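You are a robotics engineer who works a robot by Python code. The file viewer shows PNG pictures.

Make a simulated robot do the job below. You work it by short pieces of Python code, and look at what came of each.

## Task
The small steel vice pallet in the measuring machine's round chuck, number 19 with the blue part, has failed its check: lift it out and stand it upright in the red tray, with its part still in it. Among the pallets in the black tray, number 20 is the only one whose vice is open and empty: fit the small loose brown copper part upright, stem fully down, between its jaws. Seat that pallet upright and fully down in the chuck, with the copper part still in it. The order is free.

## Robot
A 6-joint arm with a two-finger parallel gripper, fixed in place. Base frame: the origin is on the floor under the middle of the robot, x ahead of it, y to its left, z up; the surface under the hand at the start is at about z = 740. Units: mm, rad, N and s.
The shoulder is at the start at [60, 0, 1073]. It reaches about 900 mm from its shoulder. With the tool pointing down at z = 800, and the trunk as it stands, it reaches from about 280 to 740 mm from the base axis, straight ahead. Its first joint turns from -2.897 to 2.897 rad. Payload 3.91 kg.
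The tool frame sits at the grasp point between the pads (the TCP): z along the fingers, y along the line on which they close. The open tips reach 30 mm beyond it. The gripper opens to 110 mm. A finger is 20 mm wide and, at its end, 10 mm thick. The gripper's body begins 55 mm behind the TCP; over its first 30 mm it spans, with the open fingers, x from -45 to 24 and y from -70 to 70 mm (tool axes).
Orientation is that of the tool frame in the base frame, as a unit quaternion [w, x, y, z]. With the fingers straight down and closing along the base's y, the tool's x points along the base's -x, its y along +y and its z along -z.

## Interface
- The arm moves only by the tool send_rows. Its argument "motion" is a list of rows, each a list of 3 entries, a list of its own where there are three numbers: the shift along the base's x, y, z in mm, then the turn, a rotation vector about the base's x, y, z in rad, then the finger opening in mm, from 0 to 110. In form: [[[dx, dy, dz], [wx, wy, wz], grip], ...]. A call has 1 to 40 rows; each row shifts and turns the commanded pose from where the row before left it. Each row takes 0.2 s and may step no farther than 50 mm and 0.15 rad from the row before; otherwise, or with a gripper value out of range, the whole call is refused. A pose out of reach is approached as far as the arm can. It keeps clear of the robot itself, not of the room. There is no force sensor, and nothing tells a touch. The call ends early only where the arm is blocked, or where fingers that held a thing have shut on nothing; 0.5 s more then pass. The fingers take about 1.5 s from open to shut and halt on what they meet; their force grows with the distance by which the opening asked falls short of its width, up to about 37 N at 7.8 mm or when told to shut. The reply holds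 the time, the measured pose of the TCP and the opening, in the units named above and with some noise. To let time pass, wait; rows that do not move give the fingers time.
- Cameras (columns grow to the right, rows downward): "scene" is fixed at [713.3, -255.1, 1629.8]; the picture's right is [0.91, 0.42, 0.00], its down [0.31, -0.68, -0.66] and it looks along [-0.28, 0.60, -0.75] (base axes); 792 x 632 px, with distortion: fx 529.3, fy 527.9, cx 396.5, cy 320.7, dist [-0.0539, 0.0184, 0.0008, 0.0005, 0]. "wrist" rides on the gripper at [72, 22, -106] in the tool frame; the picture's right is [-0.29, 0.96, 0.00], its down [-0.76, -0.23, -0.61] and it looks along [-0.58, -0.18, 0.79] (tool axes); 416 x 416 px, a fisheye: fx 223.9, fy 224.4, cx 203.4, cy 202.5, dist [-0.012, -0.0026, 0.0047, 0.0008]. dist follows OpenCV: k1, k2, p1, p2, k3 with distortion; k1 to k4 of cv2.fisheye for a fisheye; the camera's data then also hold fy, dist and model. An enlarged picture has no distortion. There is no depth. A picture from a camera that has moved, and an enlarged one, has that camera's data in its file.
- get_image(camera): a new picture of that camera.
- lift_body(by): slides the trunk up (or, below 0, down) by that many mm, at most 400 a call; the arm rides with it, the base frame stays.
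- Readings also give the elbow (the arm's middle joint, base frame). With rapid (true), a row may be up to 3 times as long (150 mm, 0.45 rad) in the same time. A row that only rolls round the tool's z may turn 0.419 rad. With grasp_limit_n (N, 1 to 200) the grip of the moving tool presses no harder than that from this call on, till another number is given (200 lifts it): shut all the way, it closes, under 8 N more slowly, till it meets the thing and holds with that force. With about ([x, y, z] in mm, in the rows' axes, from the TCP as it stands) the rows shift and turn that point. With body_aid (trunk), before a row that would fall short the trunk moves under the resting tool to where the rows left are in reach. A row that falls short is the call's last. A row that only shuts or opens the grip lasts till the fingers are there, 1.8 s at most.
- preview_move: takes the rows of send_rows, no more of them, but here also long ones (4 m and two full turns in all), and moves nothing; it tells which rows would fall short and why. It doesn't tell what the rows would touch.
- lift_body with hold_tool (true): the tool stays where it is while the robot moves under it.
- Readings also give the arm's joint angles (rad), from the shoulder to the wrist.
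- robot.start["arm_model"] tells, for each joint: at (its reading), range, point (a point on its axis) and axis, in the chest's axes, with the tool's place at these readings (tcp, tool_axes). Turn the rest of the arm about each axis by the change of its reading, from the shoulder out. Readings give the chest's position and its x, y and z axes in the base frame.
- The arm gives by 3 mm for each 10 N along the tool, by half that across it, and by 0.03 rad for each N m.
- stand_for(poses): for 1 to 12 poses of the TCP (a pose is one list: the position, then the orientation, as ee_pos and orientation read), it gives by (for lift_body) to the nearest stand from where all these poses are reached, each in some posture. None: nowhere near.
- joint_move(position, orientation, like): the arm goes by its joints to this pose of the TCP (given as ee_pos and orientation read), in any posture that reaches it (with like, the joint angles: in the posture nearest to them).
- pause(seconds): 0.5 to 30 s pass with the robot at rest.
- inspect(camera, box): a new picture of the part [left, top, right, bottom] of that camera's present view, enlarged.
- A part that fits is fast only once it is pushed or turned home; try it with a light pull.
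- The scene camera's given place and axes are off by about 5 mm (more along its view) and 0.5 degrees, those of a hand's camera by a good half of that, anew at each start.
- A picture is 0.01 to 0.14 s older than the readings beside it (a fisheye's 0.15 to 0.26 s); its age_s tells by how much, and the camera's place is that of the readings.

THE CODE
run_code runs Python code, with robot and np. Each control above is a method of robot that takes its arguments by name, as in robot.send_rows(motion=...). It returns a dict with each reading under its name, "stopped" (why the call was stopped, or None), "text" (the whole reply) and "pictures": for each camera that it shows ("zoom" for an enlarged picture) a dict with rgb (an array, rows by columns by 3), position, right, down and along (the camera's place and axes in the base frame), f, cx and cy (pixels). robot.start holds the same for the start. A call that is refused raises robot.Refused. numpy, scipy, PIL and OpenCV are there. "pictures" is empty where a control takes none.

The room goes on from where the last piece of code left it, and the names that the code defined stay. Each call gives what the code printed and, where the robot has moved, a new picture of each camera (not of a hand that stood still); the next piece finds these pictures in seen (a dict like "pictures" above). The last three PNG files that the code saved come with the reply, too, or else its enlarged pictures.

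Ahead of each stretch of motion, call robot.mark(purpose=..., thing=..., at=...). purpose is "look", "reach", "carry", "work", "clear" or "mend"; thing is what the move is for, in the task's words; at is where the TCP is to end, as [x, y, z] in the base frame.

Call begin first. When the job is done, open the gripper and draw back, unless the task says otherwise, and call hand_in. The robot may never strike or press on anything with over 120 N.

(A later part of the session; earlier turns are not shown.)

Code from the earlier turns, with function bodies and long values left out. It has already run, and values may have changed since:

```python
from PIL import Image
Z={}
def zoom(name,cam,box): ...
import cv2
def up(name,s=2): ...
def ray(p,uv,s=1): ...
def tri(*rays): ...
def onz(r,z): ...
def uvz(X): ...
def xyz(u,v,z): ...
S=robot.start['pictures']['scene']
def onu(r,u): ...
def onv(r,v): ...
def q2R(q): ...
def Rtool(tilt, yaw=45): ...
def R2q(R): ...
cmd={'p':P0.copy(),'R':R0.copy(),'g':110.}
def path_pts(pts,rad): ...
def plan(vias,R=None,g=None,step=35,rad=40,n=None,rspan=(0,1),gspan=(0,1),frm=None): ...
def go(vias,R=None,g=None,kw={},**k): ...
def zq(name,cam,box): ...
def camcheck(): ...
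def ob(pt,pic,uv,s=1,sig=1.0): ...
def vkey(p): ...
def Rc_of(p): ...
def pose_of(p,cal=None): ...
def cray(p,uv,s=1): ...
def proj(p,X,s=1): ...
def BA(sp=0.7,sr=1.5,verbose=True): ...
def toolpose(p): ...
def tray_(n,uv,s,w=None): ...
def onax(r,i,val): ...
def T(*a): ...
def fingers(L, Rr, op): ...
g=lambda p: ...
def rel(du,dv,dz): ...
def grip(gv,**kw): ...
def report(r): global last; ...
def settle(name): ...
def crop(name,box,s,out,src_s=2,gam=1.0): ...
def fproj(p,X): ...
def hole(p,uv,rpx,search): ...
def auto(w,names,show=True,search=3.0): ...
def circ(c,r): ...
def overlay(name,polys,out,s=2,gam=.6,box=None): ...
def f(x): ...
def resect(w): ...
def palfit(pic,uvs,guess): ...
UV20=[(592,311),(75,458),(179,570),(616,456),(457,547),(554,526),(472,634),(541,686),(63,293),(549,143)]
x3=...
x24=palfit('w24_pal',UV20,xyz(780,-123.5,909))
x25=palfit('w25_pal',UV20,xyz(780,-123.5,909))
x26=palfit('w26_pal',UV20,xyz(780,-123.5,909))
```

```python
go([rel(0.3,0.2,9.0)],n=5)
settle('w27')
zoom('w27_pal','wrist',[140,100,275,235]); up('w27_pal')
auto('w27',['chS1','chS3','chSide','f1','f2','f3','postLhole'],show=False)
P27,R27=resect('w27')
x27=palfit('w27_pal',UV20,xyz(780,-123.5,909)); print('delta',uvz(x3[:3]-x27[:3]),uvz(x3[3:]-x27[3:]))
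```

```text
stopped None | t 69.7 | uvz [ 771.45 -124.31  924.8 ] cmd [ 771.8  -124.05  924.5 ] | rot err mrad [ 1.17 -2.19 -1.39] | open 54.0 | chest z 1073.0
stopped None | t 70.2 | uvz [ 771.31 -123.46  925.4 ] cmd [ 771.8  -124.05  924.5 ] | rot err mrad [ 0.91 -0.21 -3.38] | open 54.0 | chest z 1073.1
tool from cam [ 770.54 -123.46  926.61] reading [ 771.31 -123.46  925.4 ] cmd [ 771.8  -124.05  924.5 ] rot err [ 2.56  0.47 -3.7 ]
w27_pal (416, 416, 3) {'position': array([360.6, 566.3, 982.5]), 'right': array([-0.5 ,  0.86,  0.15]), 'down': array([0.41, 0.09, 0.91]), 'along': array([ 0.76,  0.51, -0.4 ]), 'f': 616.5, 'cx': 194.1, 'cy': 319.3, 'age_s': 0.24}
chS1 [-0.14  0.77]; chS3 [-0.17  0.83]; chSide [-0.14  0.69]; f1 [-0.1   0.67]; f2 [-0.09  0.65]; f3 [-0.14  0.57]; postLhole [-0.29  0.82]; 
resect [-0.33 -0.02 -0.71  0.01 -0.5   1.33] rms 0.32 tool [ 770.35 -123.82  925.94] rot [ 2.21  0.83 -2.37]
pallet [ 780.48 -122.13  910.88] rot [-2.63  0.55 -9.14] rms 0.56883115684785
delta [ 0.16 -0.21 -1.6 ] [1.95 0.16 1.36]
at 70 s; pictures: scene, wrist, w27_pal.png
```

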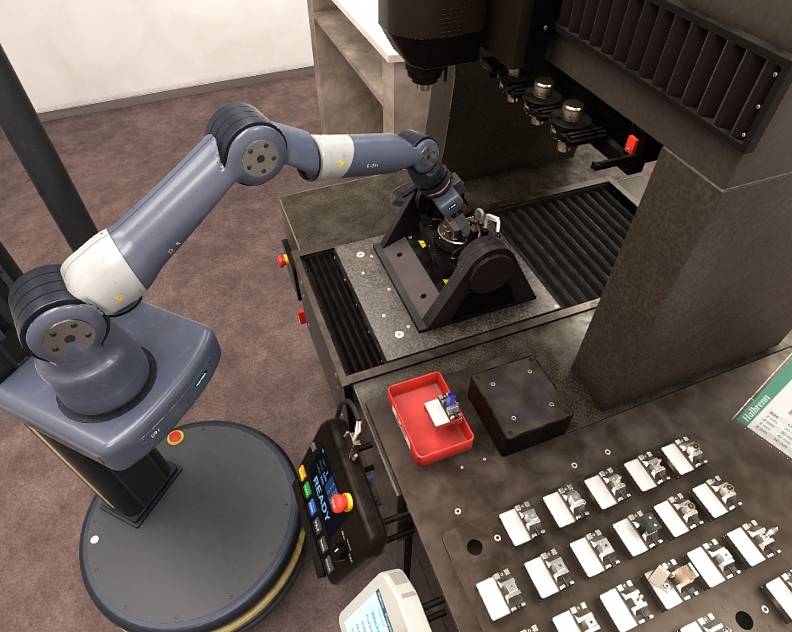

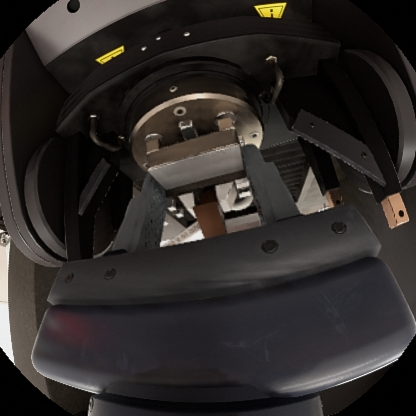

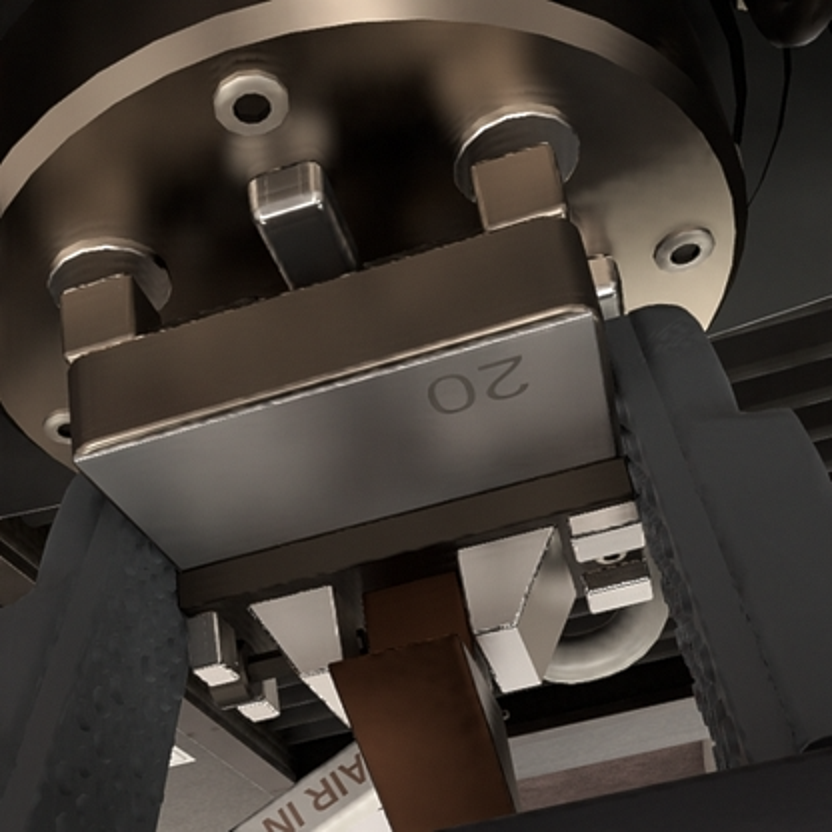

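```python
go([rel(0,-0.1,-4.0)],n=4)
robot.mark(purpose='clear',thing='pallet 20 in the chuck',at=xyz(620,-120,1015).tolist())
r=robot.send_rows(motion=[[[0,0,1.2],[0,0,0],48],[[0,0,0.5],[0,0,0],55],[[0,0,0],[0,0,0],67]]); cmd['p']=cmd['p']+[0,0,1.7]; cmd['g']=67; report(r)
assert last['opening']>63
go([rel(-30,0,52),xyz(620,-120,1015)],g=90,step=30,rad=25,gspan=(.6,1))
settle('w28')
zoom('s28','scene',[432,198,492,252])
c=fproj(Z['w28'],xyz(782,-122.4,910)); zoom('w28_ch','wrist',[int(c[0])-40,int(c[1])-40,int(c[0])+40,int(c[1])+40]); overlay('w28_ch',[],'w28_ch',2,.75)
zoom('s28r','scene',[405,375,485,445])
```

```text
stopped None | t 71.2 | uvz [ 769.69 -124.66  924.1 ] cmd [ 771.8  -124.15  920.5 ] | rot err mrad [ 1.96  2.32 -3.1 ] | open 54.0 | chest z 1073.2
stopped None | t 72.5 | uvz [ 770.89 -124.03  924.9 ] cmd [ 771.8  -124.15  922.2 ] | rot err mrad [-2.77  0.92  0.26] | open 66.5 | chest z 1073.1
stopped None | t 75.5 | uvz [ 619.71 -120.35 1017.3 ] cmd [ 620. -120. 1015.] | rot err mrad [-1.24  3.64 -1.25] | open 88.7 | chest z 1073.3
stopped None | t 76.0 | uvz [ 619.71 -120.35 1017.2 ] cmd [ 620. -120. 1015.] | rot err mrad [-1.24  3.64 -1.25] | open 88.7 | chest z 1073.3
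tool from cam [ 617.84 -119.37 1017.06] reading [ 619.71 -120.35 1017.2 ] cmd [ 620. -120. 1015.] rot err [-1.82  1.07 -0.88]
s28 (632, 792, 3) {'position': array([ 713.3, -255.1, 1629.8]), 'right': array([0.91, 0.42, 0.  ]), 'down': array([ 0.31, -0.68, -0.66]), 'along': array([-0.28,  0.6 , -0.75]), 'f': 6123.0, 'cx': -364.6, 'cy': 1430.4, 'age_s': 0.02}
w28_ch (416, 416, 3) {'position': array([ 255.5,  455.3, 1072.8]), 'right': array([-0.5 ,  0.85,  0.14]), 'down': array([0.41, 0.09, 0.91]), 'along': array([ 0.76,  0.51, -0.4 ]), 'f': 1098.3, 'cx': 99.0, 'cy': 378.0, 'age_s': 0.244}
s28r (632, 792, 3) {'position': array([ 713.3, -255.1, 1629.8]), 'right': array([0.91, 0.42, 0.  ]), 'down': array([ 0.31, -0.68, -0.66]), 'along': array([-0.28,  0.6 , -0.75]), 'f': 4739.5, 'cx': -39.6, 'cy': -488.0, 'age_s': 0.02}
at 76 s; pictures: scene, wrist, s28.png, w28_ch.png, s28r.png
```

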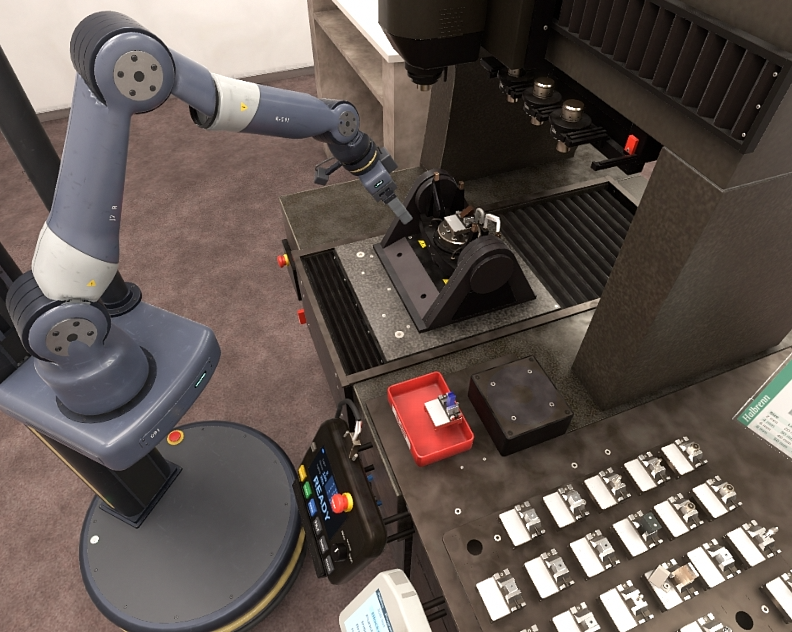

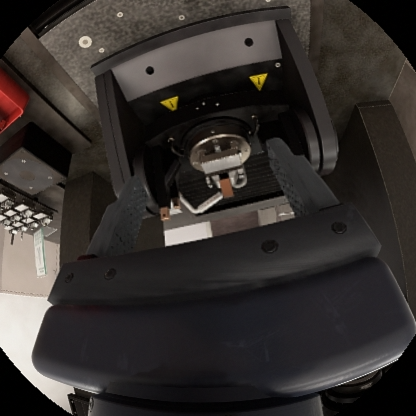

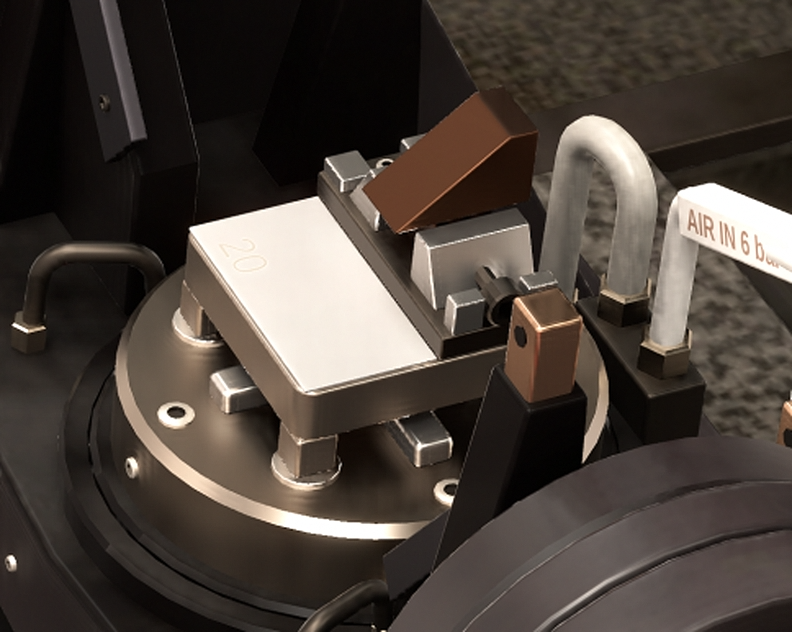

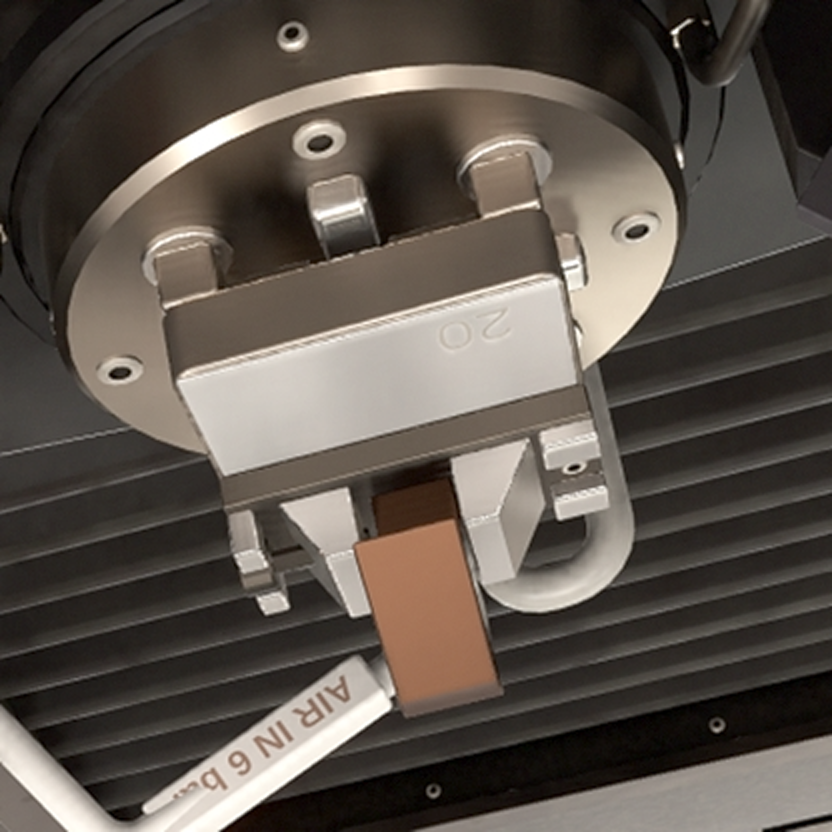

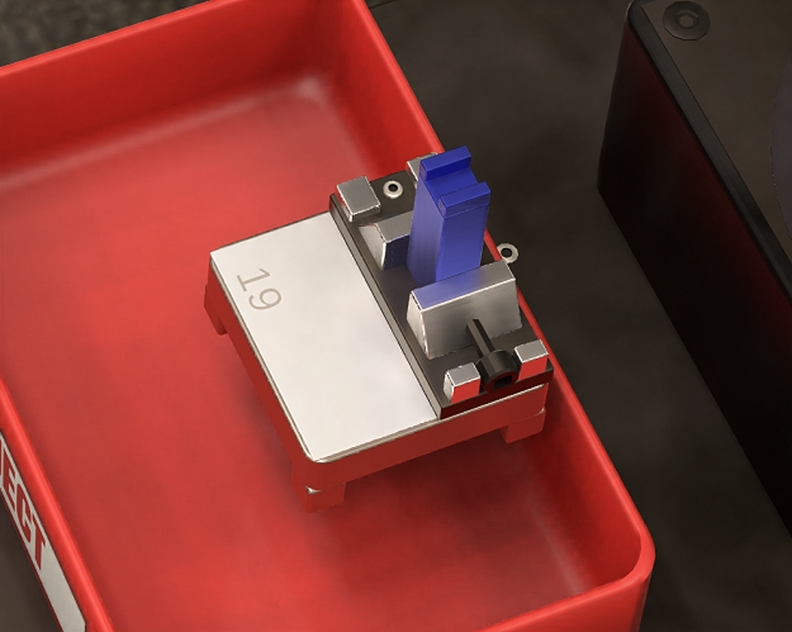

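```python
now=robot.get_image(camera='scene')['pictures']['scene']['rgb']
d=np.abs(cv2.GaussianBlur(now,(0,0),.8).astype(int)-cv2.GaussianBlur(S['rgb'],(0,0),.8).astype(int)).max(2)
Image.fromarray(np.clip(d*4,0,255).astype(np.uint8)).save('diff.png')
zoom('penS2','scene',[280,390,440,590])
```

```text
penS2 (632, 792, 3) {'position': array([ 713.3, -255.1, 1629.8]), 'right': array([0.91, 0.42, 0.  ]), 'down': array([ 0.31, -0.68, -0.66]), 'along': array([-0.28,  0.6 , -0.75]), 'f': 1637.6, 'cx': 510.9, 'cy': -215.2, 'age_s': 0.02}
at 76 s; pictures: diff.png, penS2.png
```

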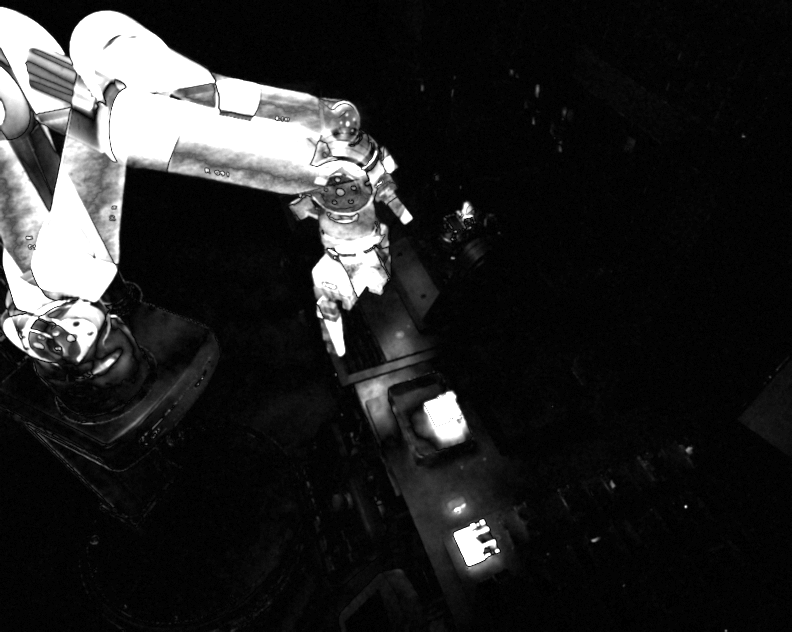

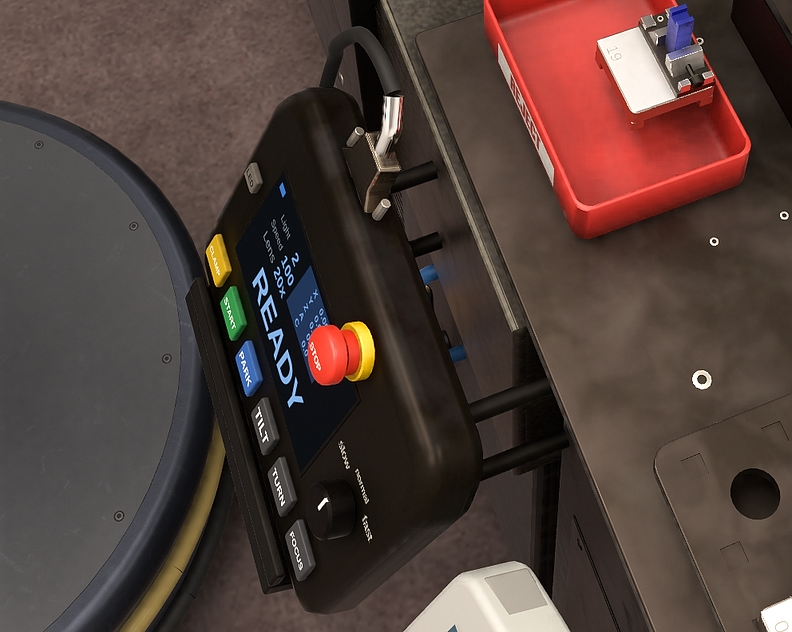

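Request:
hand_in()

```text
Handed in.
```

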